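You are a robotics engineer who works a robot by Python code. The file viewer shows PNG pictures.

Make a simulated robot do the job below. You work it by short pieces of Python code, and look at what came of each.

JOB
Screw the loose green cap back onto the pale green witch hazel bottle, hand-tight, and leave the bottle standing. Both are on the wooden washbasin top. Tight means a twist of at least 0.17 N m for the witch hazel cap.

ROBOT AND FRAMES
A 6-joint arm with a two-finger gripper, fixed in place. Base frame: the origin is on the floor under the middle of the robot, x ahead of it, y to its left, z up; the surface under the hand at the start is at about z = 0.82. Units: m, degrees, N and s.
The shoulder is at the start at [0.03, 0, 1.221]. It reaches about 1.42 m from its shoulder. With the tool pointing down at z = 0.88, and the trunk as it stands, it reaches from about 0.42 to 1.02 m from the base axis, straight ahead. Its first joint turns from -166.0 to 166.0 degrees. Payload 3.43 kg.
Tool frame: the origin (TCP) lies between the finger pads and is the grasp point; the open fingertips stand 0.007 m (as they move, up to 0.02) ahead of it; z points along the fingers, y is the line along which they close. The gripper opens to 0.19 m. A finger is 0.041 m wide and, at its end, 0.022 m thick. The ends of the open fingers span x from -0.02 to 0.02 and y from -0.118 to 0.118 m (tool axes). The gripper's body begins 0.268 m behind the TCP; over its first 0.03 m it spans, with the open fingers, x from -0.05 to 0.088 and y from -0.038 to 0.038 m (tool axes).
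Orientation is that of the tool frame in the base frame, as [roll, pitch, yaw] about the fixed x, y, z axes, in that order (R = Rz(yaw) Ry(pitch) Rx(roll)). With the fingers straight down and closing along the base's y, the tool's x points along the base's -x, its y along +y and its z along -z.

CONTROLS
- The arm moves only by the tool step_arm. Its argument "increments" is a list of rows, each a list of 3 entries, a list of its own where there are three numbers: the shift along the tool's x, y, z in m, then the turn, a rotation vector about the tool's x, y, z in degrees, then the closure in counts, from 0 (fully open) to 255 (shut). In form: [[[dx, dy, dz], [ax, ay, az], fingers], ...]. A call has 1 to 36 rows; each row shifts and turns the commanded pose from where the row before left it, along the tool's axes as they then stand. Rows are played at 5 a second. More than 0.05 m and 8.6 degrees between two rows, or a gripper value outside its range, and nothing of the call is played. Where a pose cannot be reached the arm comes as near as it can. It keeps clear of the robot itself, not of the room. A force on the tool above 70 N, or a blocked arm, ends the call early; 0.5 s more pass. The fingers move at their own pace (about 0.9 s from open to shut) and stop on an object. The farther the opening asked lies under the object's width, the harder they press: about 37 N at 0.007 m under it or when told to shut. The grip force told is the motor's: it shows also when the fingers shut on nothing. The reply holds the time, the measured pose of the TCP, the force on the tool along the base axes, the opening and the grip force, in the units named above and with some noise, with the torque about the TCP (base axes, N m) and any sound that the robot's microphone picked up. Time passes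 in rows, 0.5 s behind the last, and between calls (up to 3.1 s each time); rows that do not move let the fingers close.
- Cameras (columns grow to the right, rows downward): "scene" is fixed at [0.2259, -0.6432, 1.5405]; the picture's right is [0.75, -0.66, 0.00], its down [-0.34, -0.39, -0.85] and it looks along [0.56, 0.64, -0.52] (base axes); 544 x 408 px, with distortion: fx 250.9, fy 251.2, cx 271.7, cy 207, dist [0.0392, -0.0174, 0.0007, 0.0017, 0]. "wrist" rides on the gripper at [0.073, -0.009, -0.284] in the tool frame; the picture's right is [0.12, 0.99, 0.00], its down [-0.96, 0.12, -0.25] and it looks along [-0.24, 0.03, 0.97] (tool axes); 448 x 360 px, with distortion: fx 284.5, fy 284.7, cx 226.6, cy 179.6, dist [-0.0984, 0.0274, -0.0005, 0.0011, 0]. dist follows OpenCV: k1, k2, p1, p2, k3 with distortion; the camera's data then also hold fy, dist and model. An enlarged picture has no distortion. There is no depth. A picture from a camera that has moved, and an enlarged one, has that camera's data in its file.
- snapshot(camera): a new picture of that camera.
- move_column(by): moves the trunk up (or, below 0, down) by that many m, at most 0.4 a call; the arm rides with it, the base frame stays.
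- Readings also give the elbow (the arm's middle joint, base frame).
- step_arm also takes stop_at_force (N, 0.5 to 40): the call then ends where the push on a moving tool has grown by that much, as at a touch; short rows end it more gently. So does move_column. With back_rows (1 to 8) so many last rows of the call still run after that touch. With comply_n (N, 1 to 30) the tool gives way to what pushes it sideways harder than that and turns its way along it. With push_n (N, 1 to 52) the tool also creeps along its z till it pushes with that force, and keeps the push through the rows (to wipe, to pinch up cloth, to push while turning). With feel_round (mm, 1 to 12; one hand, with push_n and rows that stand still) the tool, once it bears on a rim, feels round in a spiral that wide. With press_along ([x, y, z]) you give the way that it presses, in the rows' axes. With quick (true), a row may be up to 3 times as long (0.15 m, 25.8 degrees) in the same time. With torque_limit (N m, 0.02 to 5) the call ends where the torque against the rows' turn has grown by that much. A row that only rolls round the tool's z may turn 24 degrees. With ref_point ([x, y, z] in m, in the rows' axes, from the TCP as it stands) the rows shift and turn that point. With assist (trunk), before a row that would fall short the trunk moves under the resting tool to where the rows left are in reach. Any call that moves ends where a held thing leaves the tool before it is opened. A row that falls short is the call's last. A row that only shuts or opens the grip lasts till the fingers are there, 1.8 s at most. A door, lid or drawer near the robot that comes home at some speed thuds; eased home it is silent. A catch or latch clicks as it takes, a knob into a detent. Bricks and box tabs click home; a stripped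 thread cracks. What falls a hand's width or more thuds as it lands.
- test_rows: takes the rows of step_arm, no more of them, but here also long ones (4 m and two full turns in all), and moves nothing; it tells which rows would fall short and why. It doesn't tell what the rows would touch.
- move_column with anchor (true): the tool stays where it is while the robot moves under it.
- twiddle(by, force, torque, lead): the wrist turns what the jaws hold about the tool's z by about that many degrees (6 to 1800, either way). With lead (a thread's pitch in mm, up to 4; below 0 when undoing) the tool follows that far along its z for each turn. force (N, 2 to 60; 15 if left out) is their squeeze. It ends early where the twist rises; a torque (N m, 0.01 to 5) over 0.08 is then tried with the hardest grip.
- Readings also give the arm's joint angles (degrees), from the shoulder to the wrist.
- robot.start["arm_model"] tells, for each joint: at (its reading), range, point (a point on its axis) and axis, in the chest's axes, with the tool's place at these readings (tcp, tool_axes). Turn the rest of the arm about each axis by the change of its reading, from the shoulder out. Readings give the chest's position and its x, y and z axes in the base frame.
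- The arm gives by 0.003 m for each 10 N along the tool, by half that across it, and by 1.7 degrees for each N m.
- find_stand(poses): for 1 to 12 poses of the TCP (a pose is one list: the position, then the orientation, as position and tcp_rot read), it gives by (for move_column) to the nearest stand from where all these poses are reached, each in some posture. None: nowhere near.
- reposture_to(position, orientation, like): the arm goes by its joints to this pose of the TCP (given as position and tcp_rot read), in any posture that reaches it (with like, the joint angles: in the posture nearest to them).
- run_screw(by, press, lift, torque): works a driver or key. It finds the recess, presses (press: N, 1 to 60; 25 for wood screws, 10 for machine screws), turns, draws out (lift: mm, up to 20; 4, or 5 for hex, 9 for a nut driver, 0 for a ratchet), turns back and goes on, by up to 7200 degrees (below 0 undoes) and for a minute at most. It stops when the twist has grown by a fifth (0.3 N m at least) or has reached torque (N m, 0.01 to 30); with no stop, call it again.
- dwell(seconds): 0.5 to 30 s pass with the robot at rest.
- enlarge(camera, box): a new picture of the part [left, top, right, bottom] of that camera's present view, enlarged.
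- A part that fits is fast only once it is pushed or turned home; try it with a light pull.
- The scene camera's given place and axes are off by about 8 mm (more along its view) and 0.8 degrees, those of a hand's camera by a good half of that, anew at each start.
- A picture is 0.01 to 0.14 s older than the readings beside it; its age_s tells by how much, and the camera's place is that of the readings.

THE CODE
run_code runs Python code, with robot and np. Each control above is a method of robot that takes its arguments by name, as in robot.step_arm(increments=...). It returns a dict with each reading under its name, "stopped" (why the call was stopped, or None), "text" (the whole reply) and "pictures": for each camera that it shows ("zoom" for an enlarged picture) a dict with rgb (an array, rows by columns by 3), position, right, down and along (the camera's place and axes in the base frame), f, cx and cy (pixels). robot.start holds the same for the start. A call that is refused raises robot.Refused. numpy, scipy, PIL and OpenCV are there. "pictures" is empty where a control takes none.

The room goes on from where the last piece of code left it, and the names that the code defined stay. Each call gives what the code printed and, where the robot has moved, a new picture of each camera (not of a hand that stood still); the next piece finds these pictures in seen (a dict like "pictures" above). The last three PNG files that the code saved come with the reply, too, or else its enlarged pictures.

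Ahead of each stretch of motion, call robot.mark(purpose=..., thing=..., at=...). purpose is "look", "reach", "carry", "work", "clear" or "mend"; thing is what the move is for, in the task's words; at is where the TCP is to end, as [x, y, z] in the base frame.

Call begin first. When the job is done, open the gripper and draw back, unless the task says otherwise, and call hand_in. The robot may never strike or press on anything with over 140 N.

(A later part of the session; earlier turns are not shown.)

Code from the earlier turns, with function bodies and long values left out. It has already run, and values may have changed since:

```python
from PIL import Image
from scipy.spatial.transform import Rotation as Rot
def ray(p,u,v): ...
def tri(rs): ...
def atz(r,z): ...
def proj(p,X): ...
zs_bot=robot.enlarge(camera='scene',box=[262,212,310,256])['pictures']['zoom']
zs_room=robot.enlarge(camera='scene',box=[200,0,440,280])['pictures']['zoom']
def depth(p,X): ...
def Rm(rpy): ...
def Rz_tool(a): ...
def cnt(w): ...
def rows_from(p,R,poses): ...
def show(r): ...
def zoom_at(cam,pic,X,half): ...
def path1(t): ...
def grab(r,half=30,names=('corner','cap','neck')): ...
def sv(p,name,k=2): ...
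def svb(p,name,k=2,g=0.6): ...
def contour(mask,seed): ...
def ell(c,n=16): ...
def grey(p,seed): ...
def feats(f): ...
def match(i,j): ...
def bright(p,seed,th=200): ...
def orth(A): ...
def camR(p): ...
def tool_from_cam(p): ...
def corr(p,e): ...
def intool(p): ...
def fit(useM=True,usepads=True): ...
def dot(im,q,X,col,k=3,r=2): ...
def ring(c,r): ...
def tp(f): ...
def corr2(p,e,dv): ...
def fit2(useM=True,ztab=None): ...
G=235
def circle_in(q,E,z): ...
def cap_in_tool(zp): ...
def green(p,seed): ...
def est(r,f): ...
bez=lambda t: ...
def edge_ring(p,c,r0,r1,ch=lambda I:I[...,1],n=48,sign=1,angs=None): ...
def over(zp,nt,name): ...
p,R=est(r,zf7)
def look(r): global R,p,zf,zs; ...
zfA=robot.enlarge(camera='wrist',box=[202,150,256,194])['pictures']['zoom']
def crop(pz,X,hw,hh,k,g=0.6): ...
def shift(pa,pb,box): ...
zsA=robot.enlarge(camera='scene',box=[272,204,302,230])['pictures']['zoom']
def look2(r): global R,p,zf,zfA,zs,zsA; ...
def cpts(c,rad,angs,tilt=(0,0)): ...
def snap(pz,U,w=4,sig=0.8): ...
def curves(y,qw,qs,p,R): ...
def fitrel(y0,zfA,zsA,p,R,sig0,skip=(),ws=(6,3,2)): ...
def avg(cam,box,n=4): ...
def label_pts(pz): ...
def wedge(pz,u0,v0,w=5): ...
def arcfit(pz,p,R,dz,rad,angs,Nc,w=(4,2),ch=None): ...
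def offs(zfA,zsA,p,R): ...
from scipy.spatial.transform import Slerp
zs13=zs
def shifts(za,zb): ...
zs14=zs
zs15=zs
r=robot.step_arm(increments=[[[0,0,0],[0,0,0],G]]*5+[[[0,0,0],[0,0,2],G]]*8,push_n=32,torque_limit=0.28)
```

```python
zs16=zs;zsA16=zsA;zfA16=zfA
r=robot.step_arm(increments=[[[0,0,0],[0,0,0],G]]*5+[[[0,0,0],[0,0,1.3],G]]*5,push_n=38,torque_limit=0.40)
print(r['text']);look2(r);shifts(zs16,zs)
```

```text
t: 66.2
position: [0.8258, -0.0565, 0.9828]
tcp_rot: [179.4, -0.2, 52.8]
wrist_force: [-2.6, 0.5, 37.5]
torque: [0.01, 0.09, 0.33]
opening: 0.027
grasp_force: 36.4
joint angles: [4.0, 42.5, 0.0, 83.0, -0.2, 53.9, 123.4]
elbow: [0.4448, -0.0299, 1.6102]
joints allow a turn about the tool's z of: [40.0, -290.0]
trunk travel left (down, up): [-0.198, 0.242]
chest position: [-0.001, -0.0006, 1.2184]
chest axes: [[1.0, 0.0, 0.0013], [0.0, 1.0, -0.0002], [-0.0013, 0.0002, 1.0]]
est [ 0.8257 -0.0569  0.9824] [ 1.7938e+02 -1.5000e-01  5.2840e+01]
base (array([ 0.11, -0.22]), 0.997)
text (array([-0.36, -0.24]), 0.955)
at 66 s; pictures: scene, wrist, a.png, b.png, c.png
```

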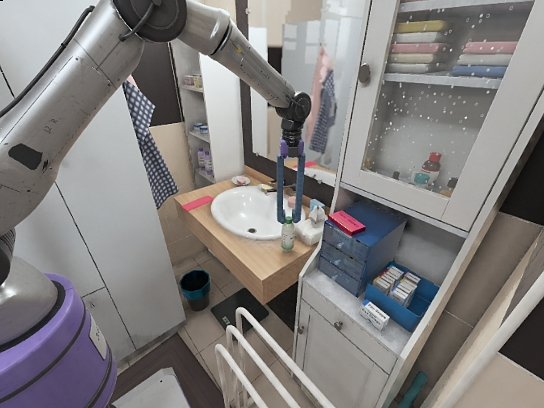

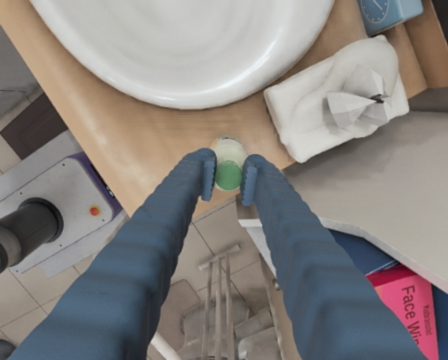

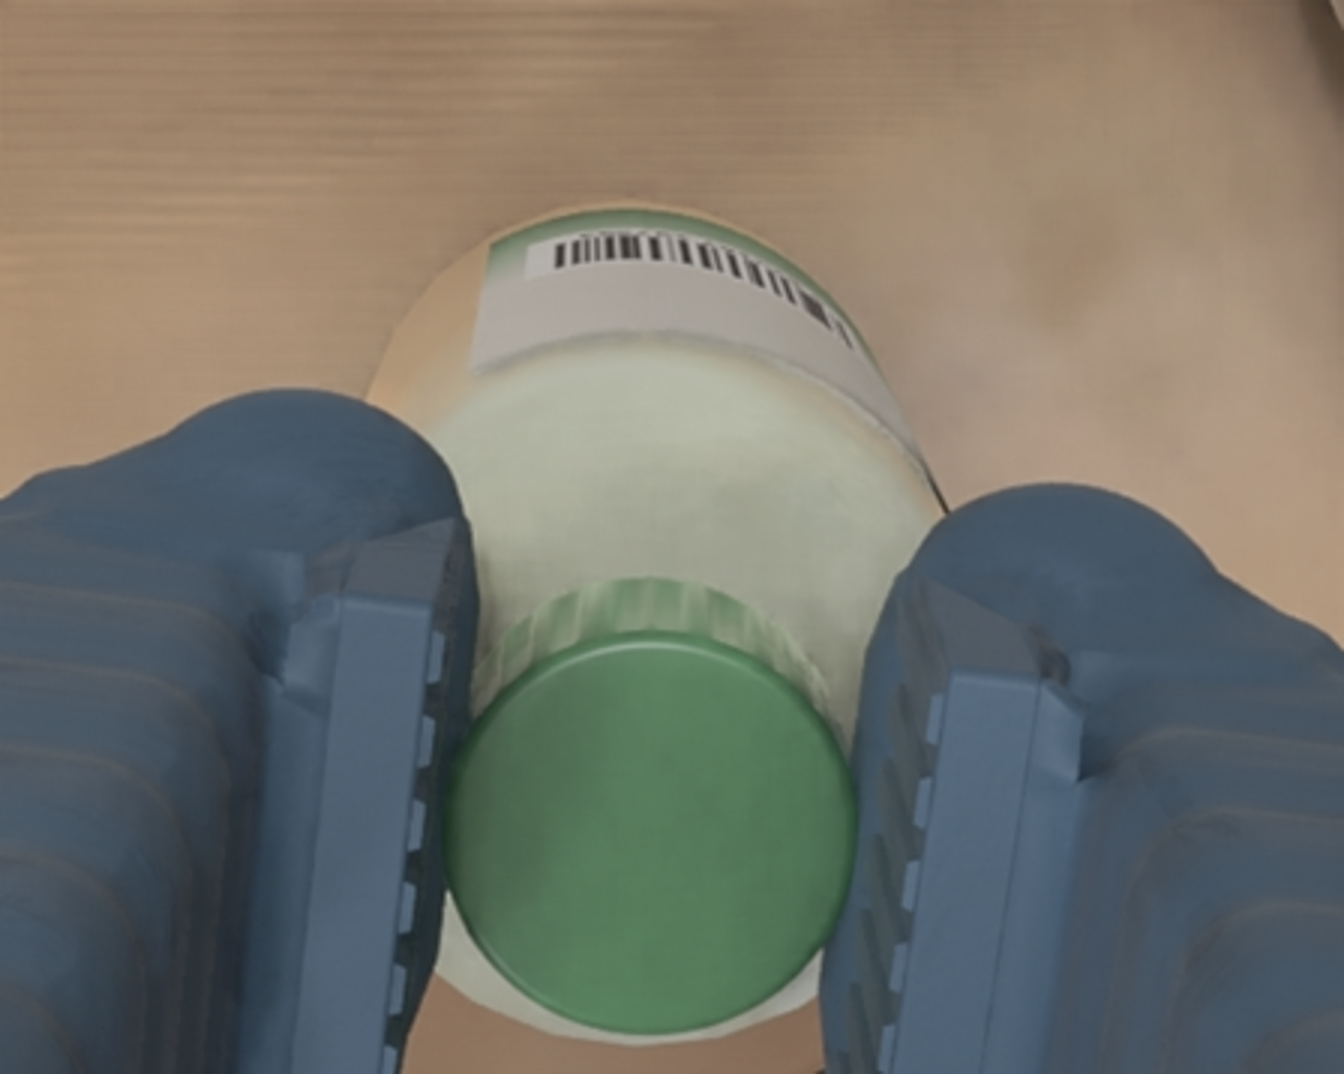

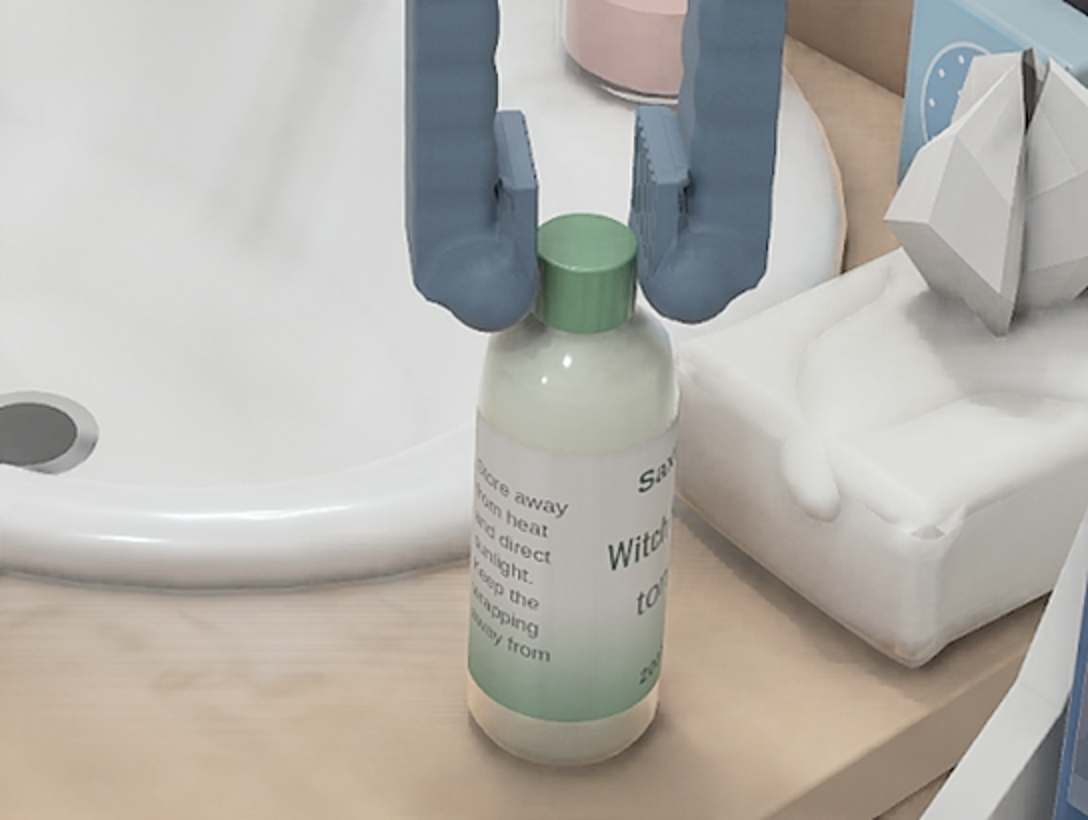

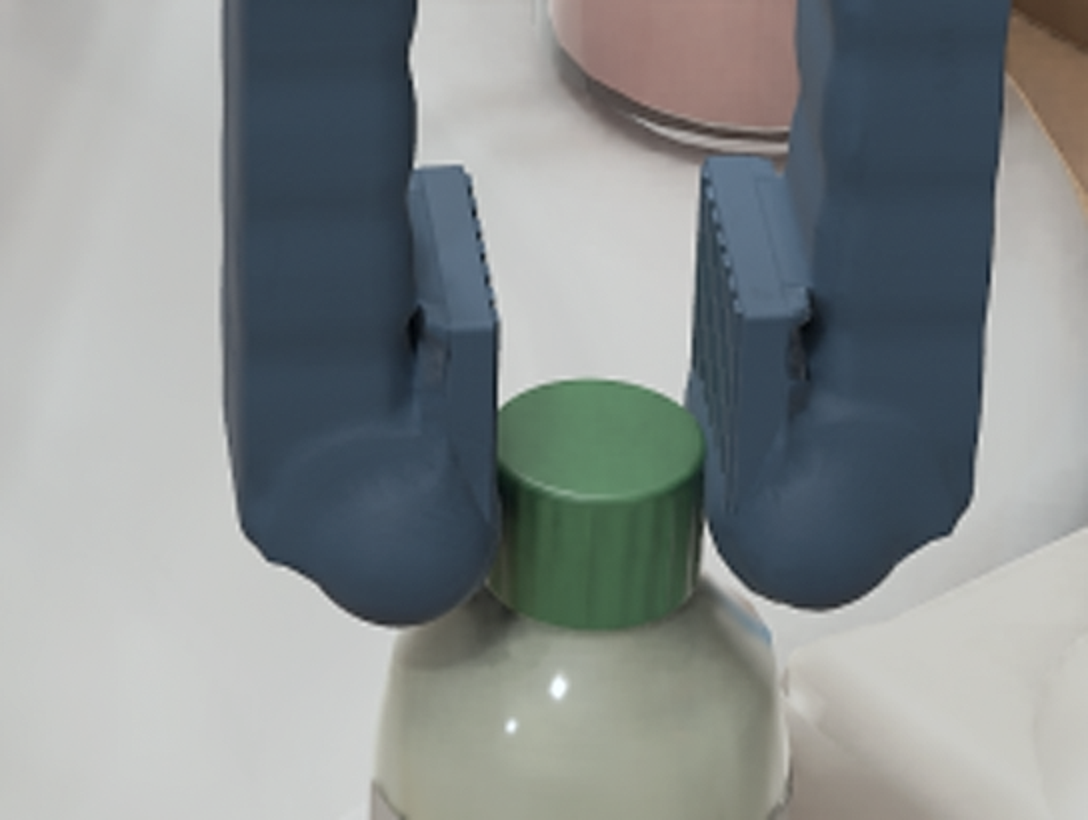

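```python
zs17=zs;zsA17=zsA;zfA17=zfA
robot.mark(purpose='work',thing='green cap',at=[0.826,-0.0567,0.985])
r=robot.step_arm(increments=[[[0,0,-0.004],[0,0,-0.5],G]]+[[[0,0,-0.0045],[0.1,0,0],G]]*3+[[[0,0,0],[0,0,0],G]]*4)
print(r['text']);look2(r);shifts(zs17,zs)
```

```text
t: 67.9
position: [0.8258, -0.0562, 0.9828]
tcp_rot: [179.5, 0.2, 52.9]
wrist_force: [0.3, -0.8, 1.7]
mean force: [0.44, -0.39, 1.36]
torque: [-0.11, -0.18, 0.0]
opening: 0.027
grasp_force: 36.6
joint angles: [3.8, 42.3, 0.0, 83.0, -0.6, 54.3, 123.6]
elbow: [0.4468, -0.0289, 1.6122]
joints allow a turn about the tool's z of: [50.0, -290.0]
trunk travel left (down, up): [-0.198, 0.242]
chest position: [0.0018, 0.0009, 1.219]
chest axes: [[1.0, 0.0, -0.001], [0.0, 1.0, 0.0], [0.001, 0.0, 1.0]]
est [ 0.8253 -0.0559  0.9821] [179.56   0.26  52.87]
base (array([-0.09, -0.12]), 0.999)
text (array([-0.23, -0.12]), 0.986)
at 68 s; pictures: scene, wrist, a.png, b.png, c.png
```

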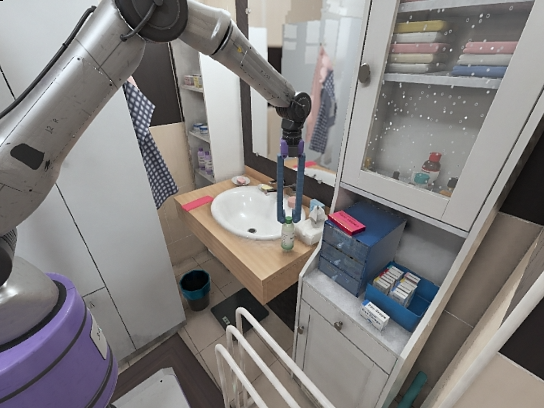

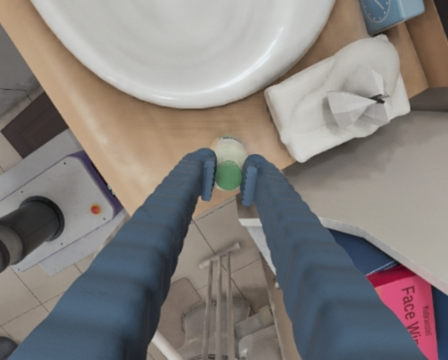

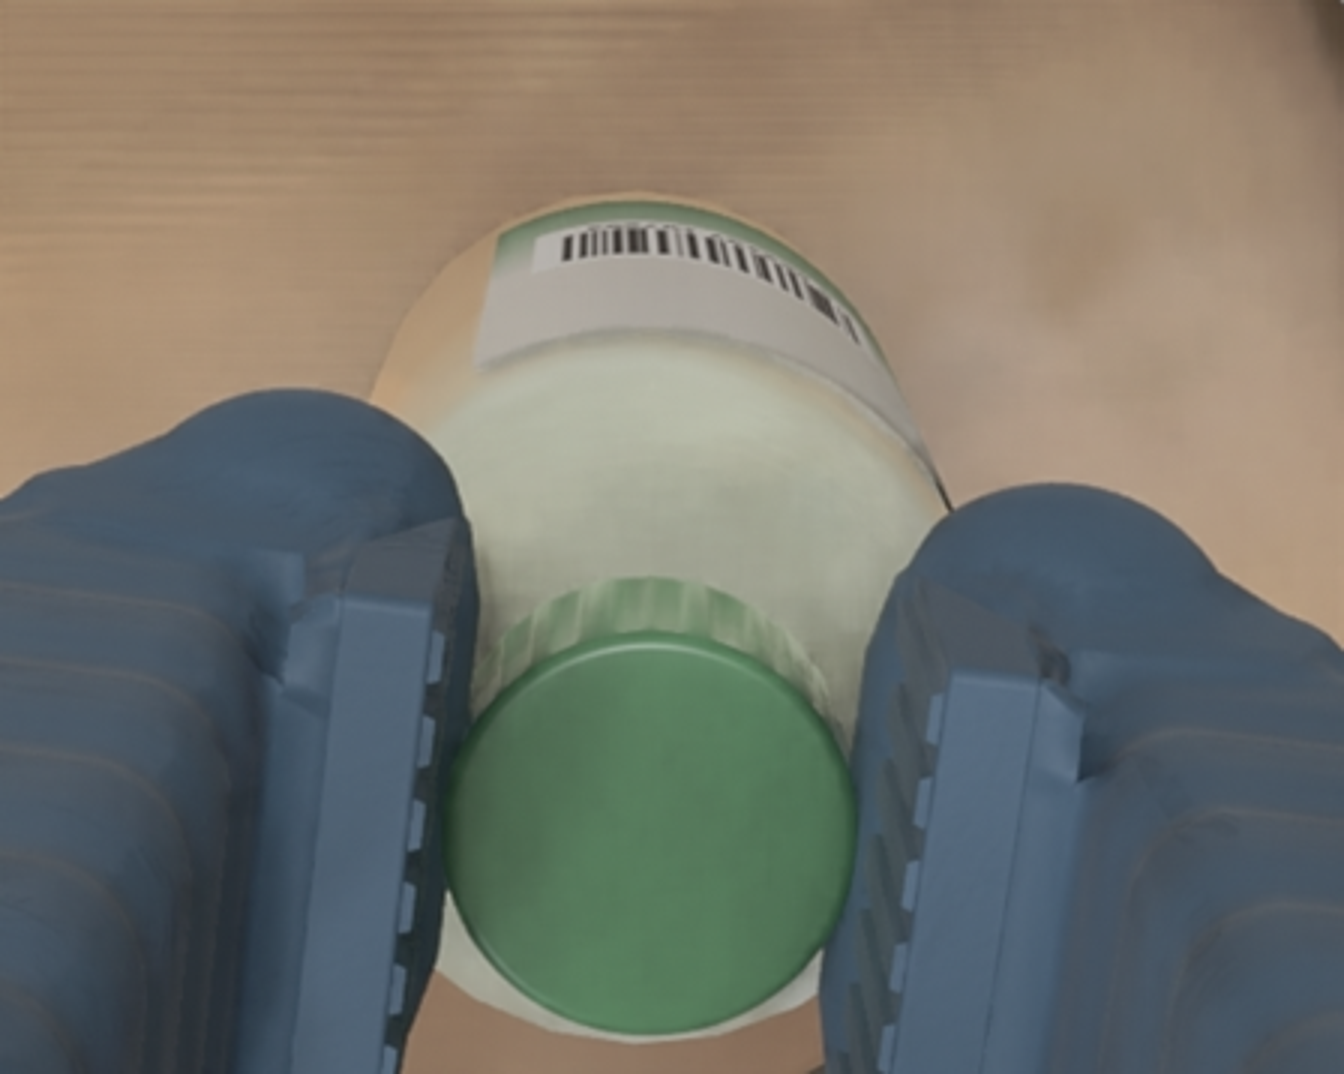

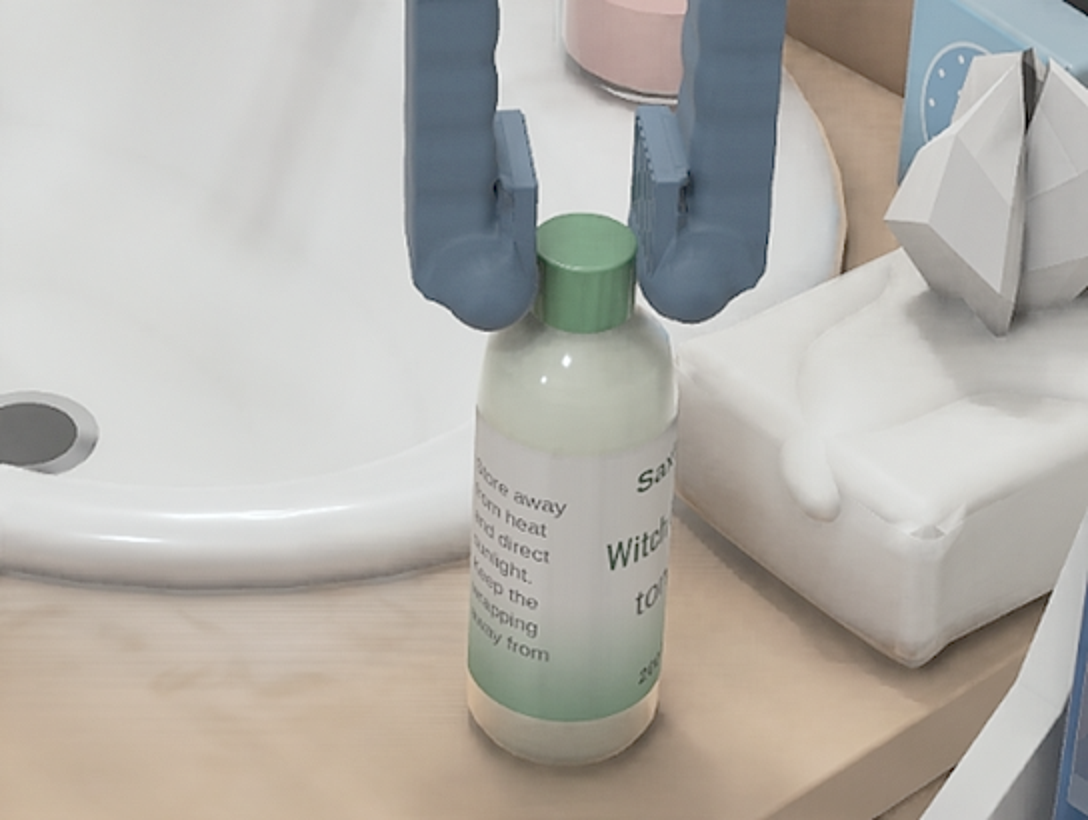

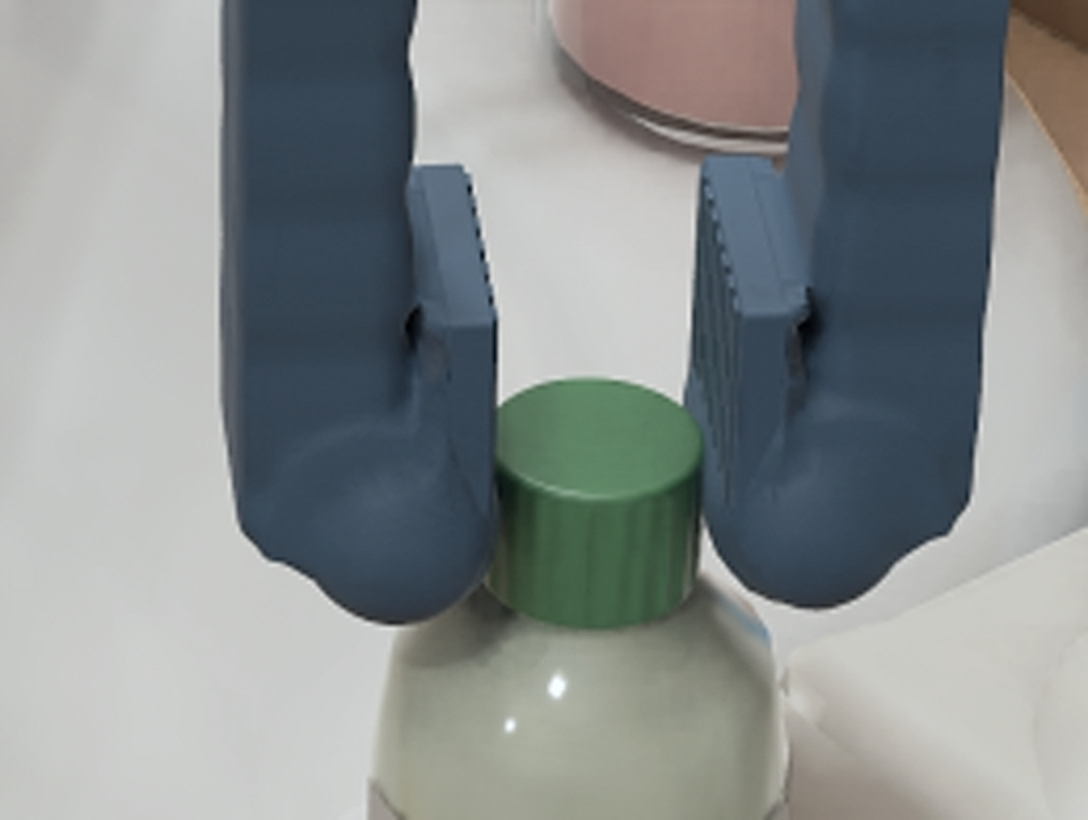

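```python
zs18=zs;zfA18=zfA
r=robot.step_arm(increments=[[[0,0,-0.0035],[0,0,0],G]]*2+[[[0,0,0],[0,0,0],G]]*3)
show(r);look2(r);shifts(zs18,zs);print('barcode',shift(zfA18,zfA,(175,70,290,118)))
```

```text
{'stopped': None, 't': 69.0, 'position': [0.8237, -0.0542, 0.9894], 'tcp_rot': [179.8, 0.3, 52.9], 'wrist_force': [-0.2, 0.0, -2.7], 'mean force': [0.27, -0.15, -2.45], 'torque': [0.0, 0.01, 0.0], 'opening': 0.027, 'grasp_force': 36.9, 'joint angles': [3.8, 42.0, 0.0, 82.6, -0.4, 55.4, 123.6], "joints allow a turn about the tool's z of": [50.0, -290.0], 'trunk travel left (down, up)': [-0.198, 0.242], 'chest position': [0.002, 0.0009, 1.219]}
est [ 0.8241 -0.0539  0.9892] [179.81   0.3   52.89]
base (array([-3.88, -3.39]), 0.96)
text (array([-2.96,  0.92]), 0.601)
barcode (array([-0.19, -0.02]), 0.996)
at 69 s; pictures: scene, wrist, a.png, b.png, c.png
```

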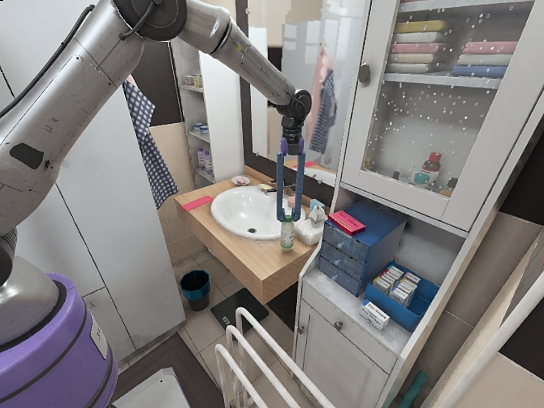

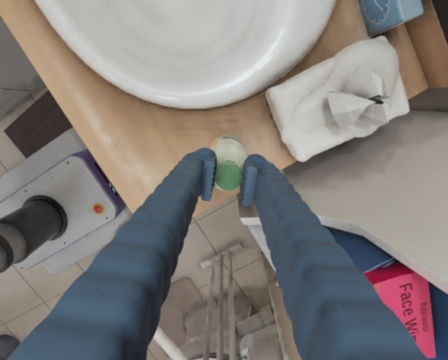

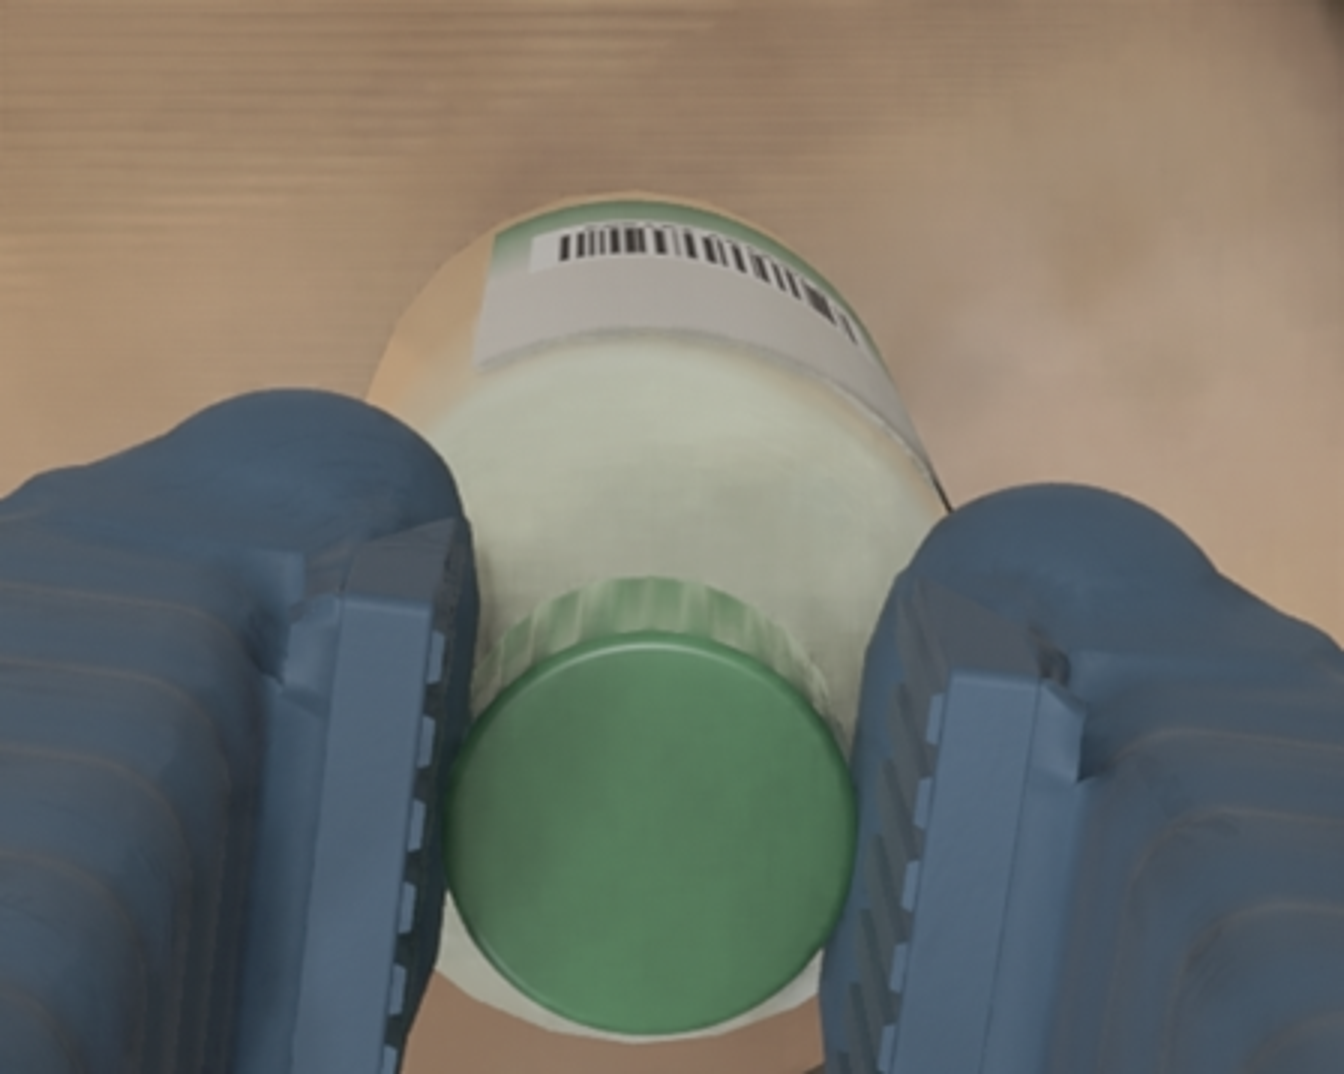

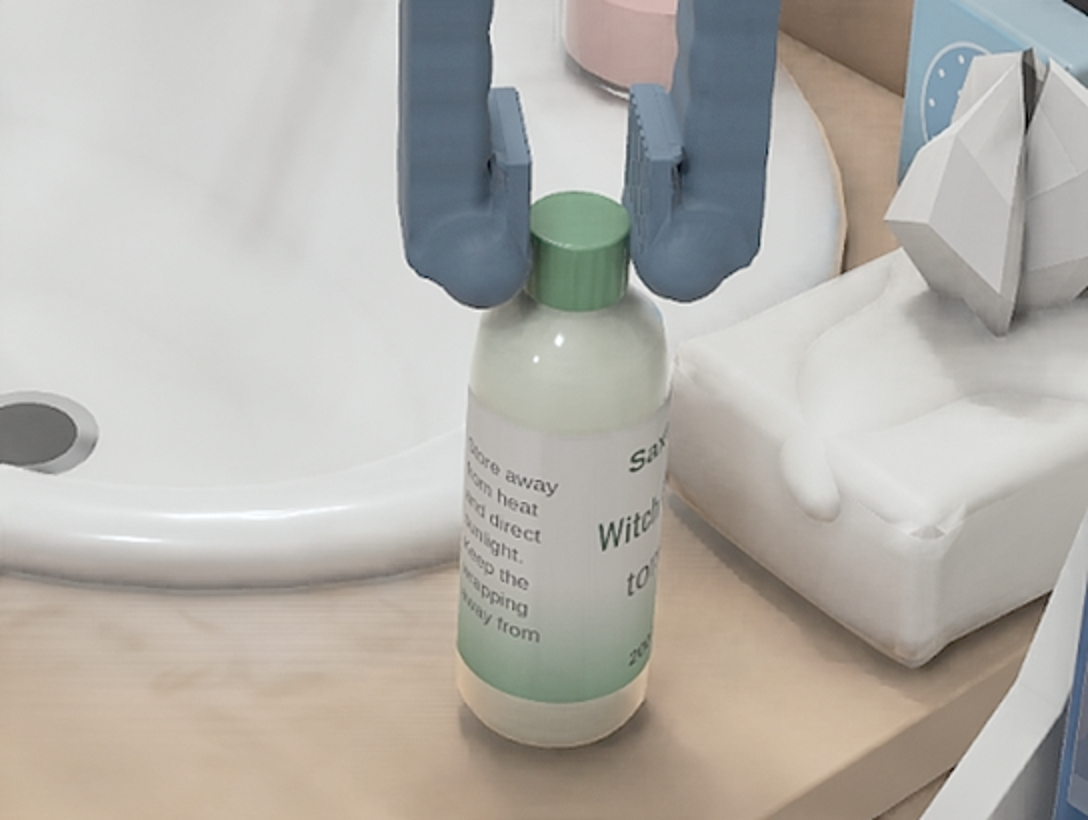

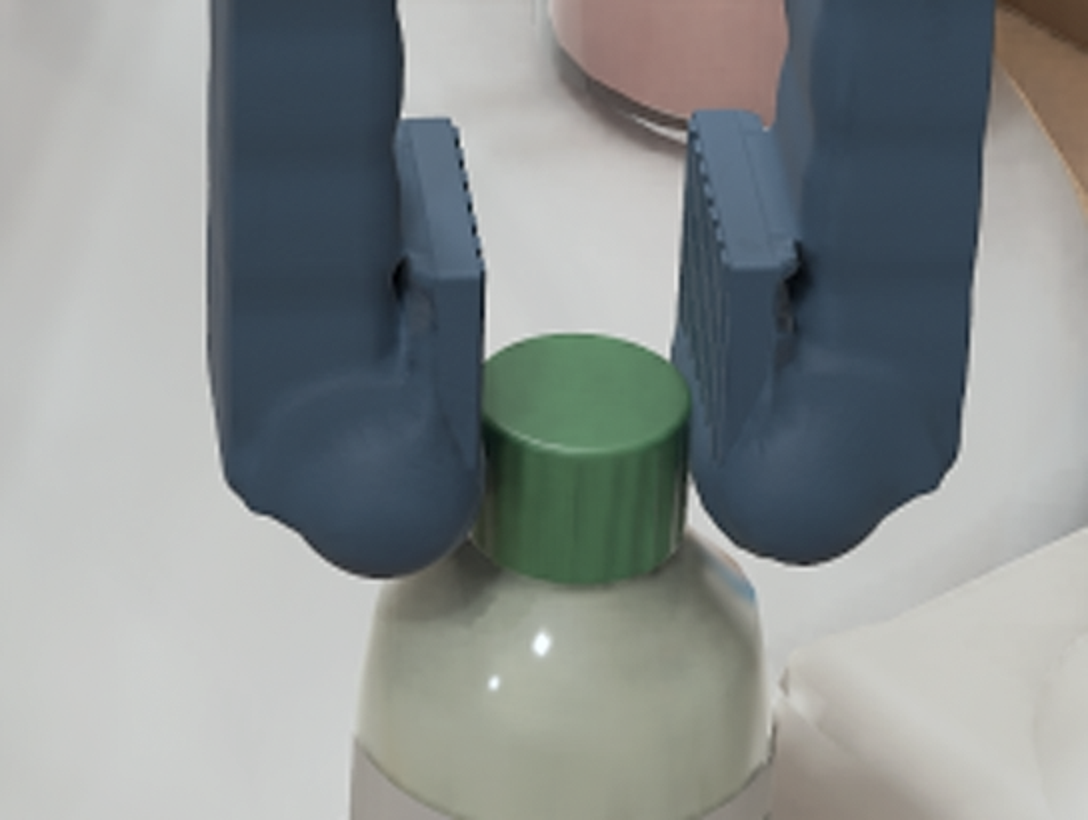

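```python
zfA19=zfA
tgt=np.array([0.8195,-0.048,0.9865])
robot.mark(purpose='carry',thing='witch hazel bottle',at=[0.8195,-0.048,0.9825])
RT=Rm([180,0,52.9+37]);sl=Slerp([0,1],Rot.from_matrix([R,RT]))
poses=[(p+(tgt-p)*f,sl(f).as_matrix(),G) for f in(0.1,0.3,0.5,0.7,0.9,1)]+[(tgt-[0,0,0.001*i],RT,G) for i in range(1,10)]
r=robot.step_arm(increments=rows_from(p,R,poses),stop_at_force=3.5)
show(r);look2(r);print('barcode',shift(zfA19,zfA,(175,70,290,118)))
```

```text
{'stopped': "stopped in row 14: the force on the tool changed by as much as was asked; the commanded pose now lies on the row's line, as far along as the tool got", 't': 72.3, 'position': [0.8193, -0.0498, 0.9825], 'tcp_rot': [180.0, 0.1, 89.5], 'wrist_force': [-0.1, 1.1, -1.2], 'torque': [0.01, -0.04, 0.01], 'opening': 0.027, 'grasp_force': 37.0, 'joint angles': [3.6, 41.9, 0.0, 83.9, 0.0, 54.0, 86.8], "joints allow a turn about the tool's z of": [80.0, -250.0], 'trunk travel left (down, up)': [-0.198, 0.242], 'chest position': [0.0017, 0.0009, 1.219], 'stopped in row 14': "the force on the tool changed by as much as was asked; the commanded pose now lies on the row's line, as far along as the tool got"}
est [ 0.8195 -0.0494  0.9822] [1.7993e+02 8.0000e-02 8.9550e+01]
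barcode (array([0.07, 0.16]), 0.921)
at 72 s; pictures: scene, wrist, a.png, b.png, c.png
```

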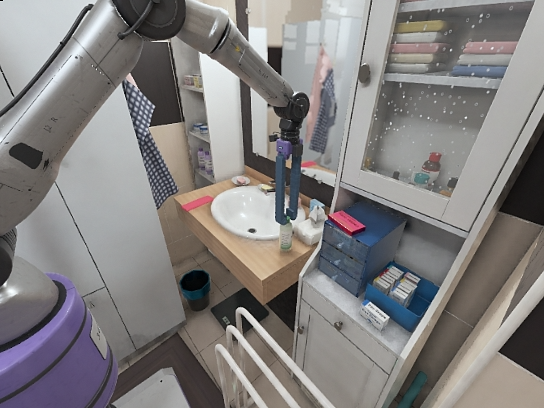

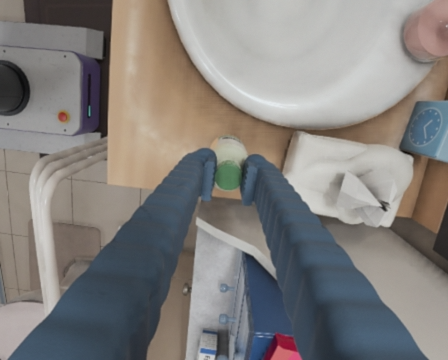

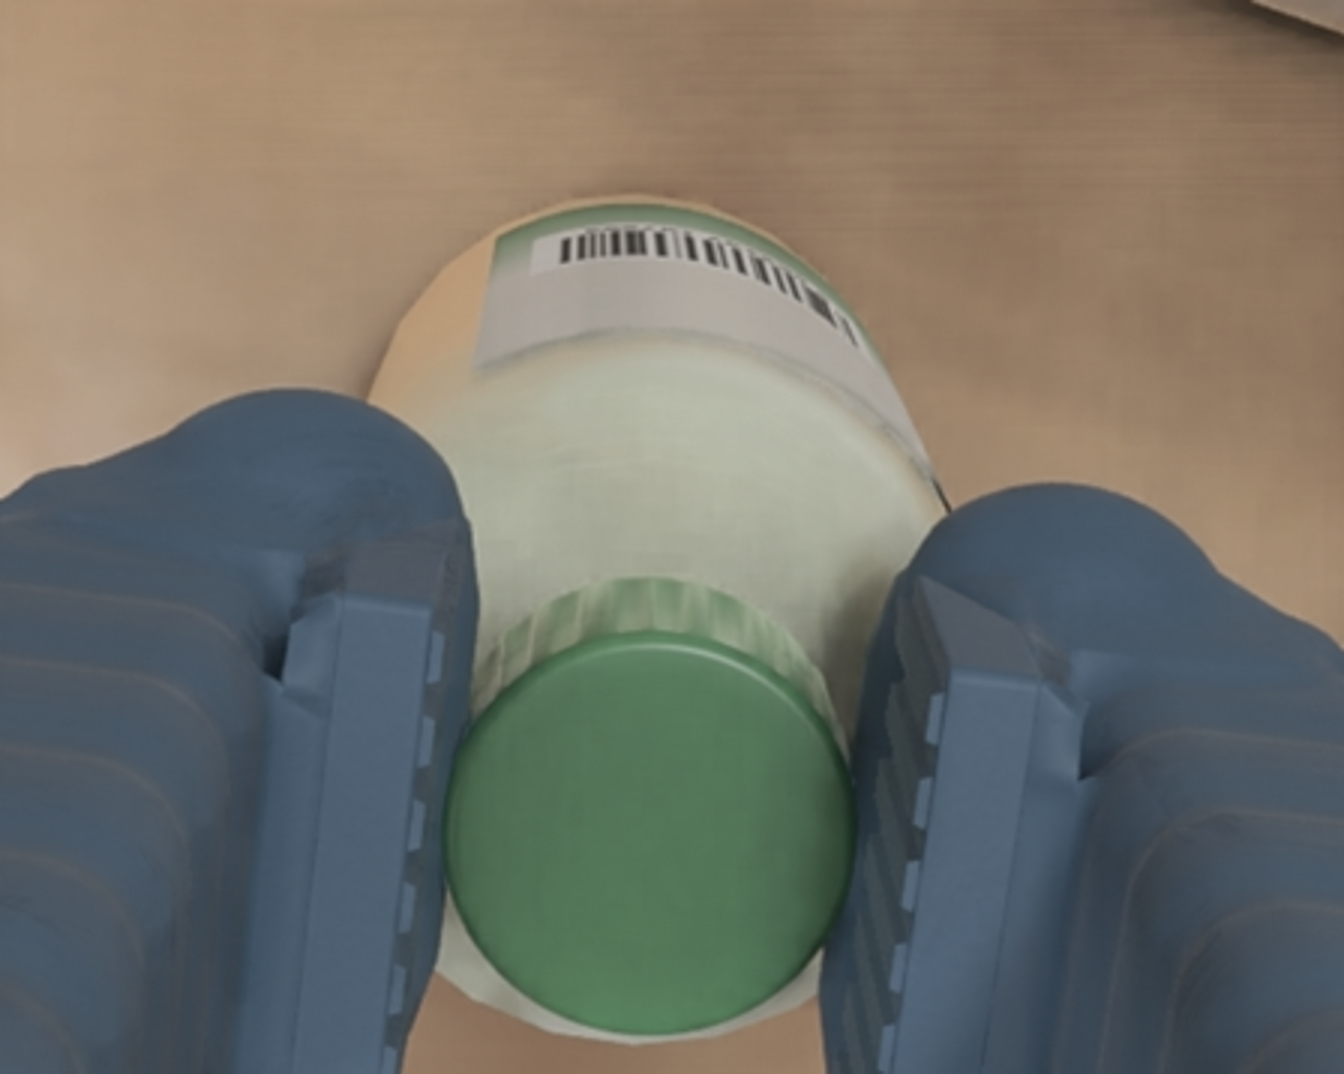

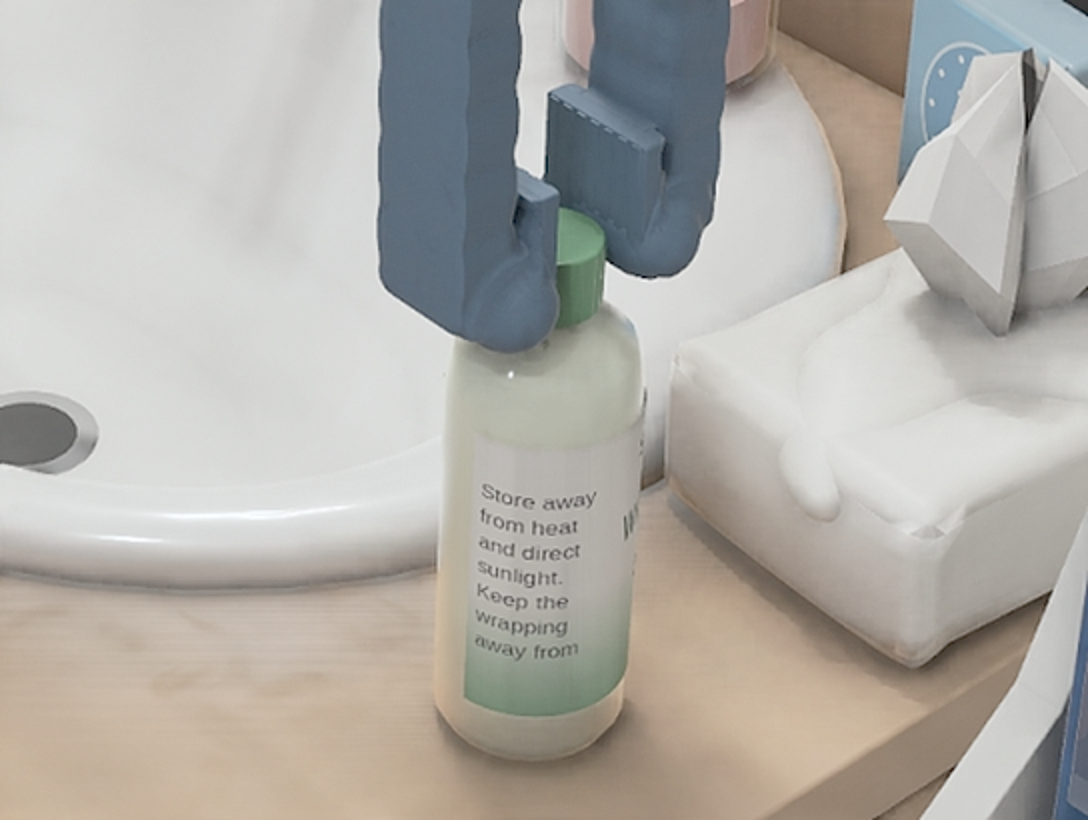

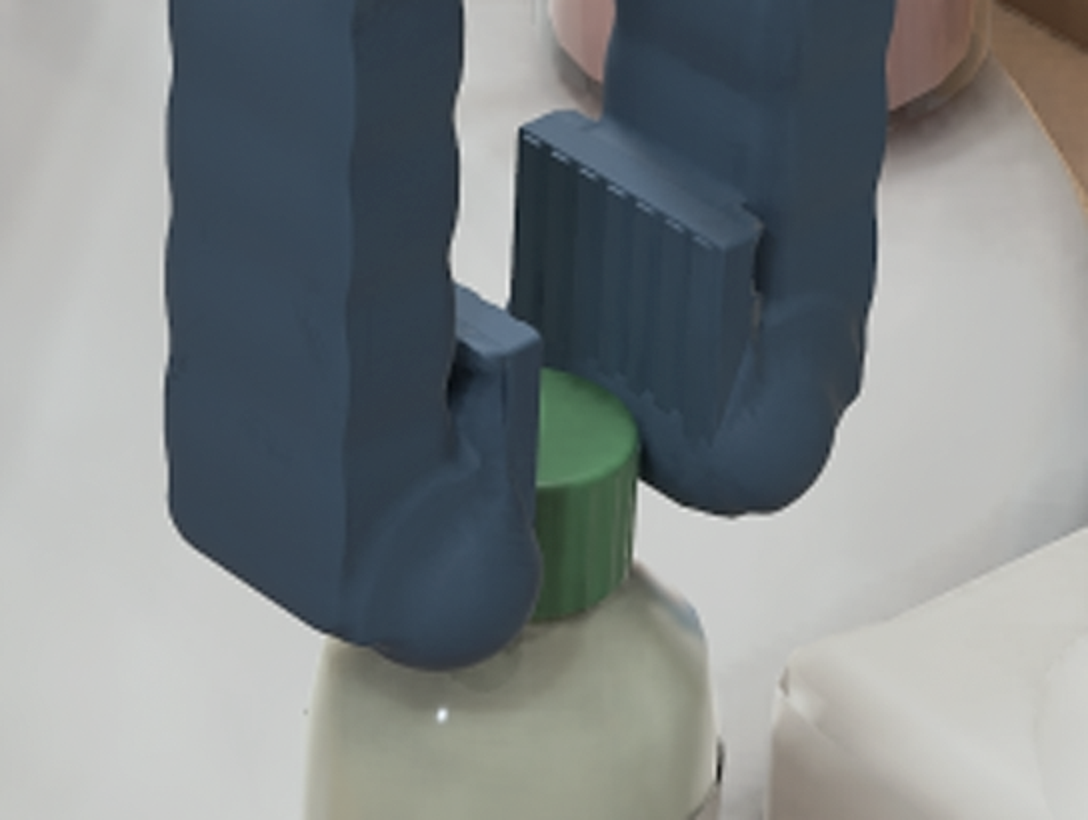

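```python
end=np.array([0.78,-0.01,1.14])
robot.mark(purpose='clear',thing='witch hazel bottle',at=list(map(float,end)))
poses=[(p,R,cnt(0.05)),(p+[0,0,0.012],R,cnt(0.06)),(p+[0,0,0.038],R,cnt(0.08)),(p+[-0.006,0.006,0.07],R,cnt(0.11)),(p+[-0.018,0.018,0.105],R,cnt(0.14)),(p+[-0.031,0.031,0.138],R,cnt(0.17)),(end,R,0)]
r=robot.step_arm(increments=rows_from(p,R,poses));show(r)
ze=robot.enlarge(camera='scene',box=[262,212,310,256])['pictures']['zoom']
zr=robot.enlarge(camera='scene',box=[200,0,440,280])['pictures']['zoom']
Image.fromarray(np.hstack([zs_bot['rgb'],ze['rgb']])).resize((1632,615),Image.BICUBIC).save('a.png')
Image.fromarray(np.hstack([zs_room['rgb'],zr['rgb']])).resize((1632,615),Image.BICUBIC).save('b.png')
```

```text
{'stopped': None, 't': 74.4, 'position': [0.7809, -0.0083, 1.1413], 'tcp_rot': [180.0, 0.1, 89.5], 'wrist_force': [0.9, -0.3, -0.3], 'torque': [0.03, 0.03, 0.0], 'opening': 0.1895, 'grasp_force': 0.0, 'joint angles': [0.7, 31.3, 0.0, 81.7, 0.0, 66.9, 89.7], "joints allow a turn about the tool's z of": [80.0, -260.0], 'trunk travel left (down, up)': [-0.198, 0.242], 'chest position': [0.0018, 0.0007, 1.219]}
at 74 s; pictures: scene, wrist, a.png, b.png
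```

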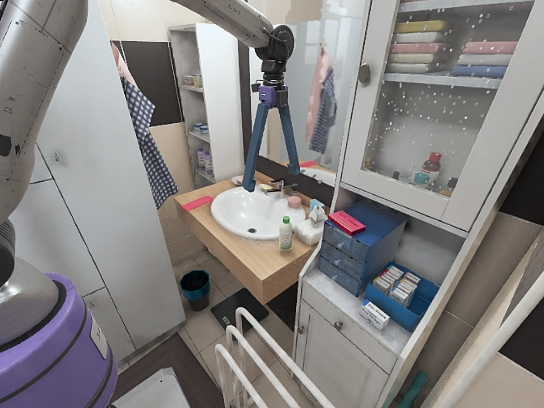

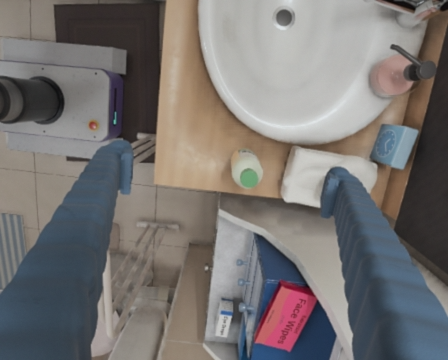

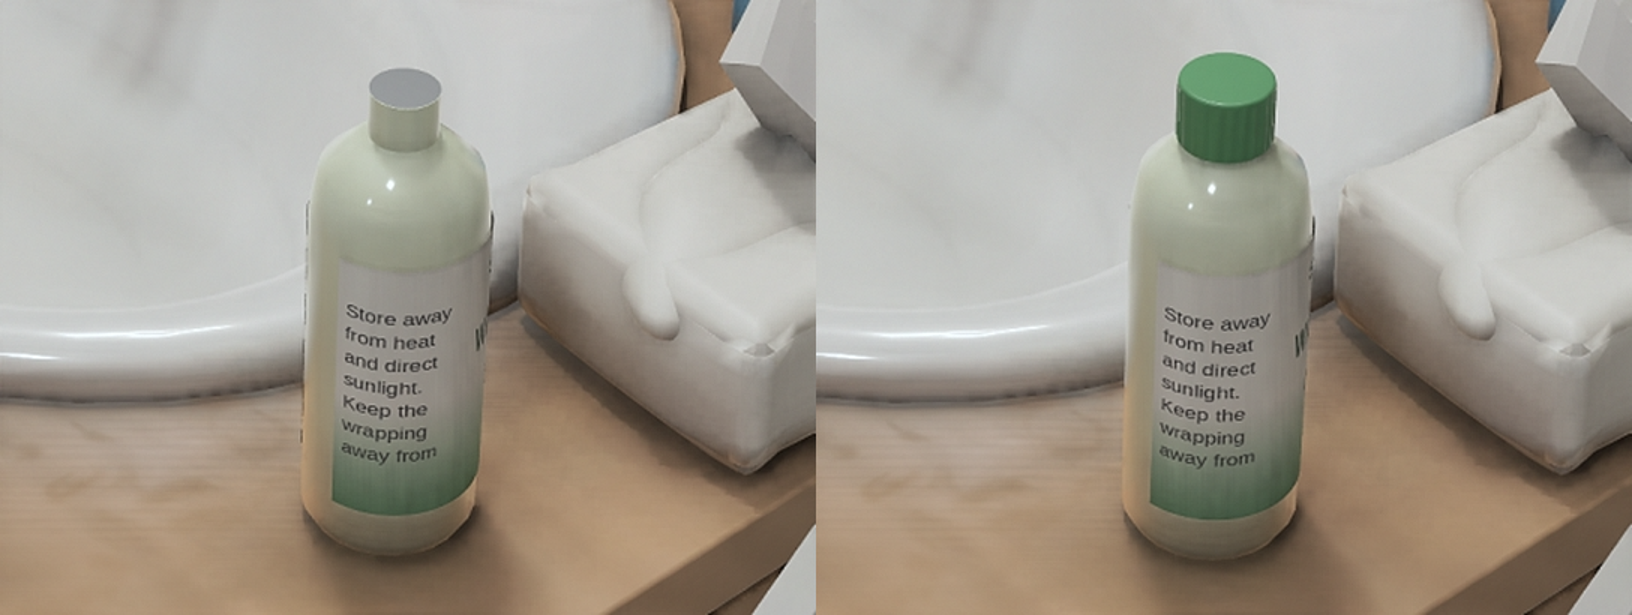

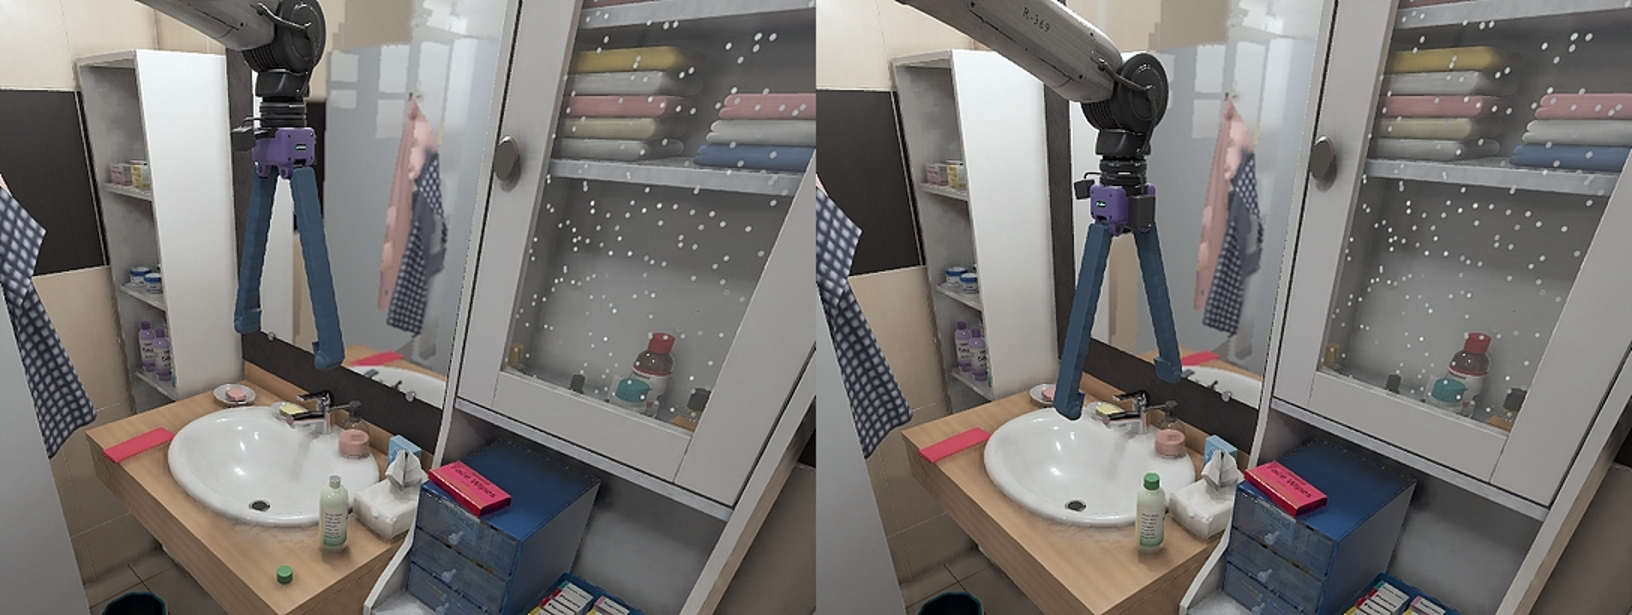

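Request:
hand_in()

```text
Handed in.
```

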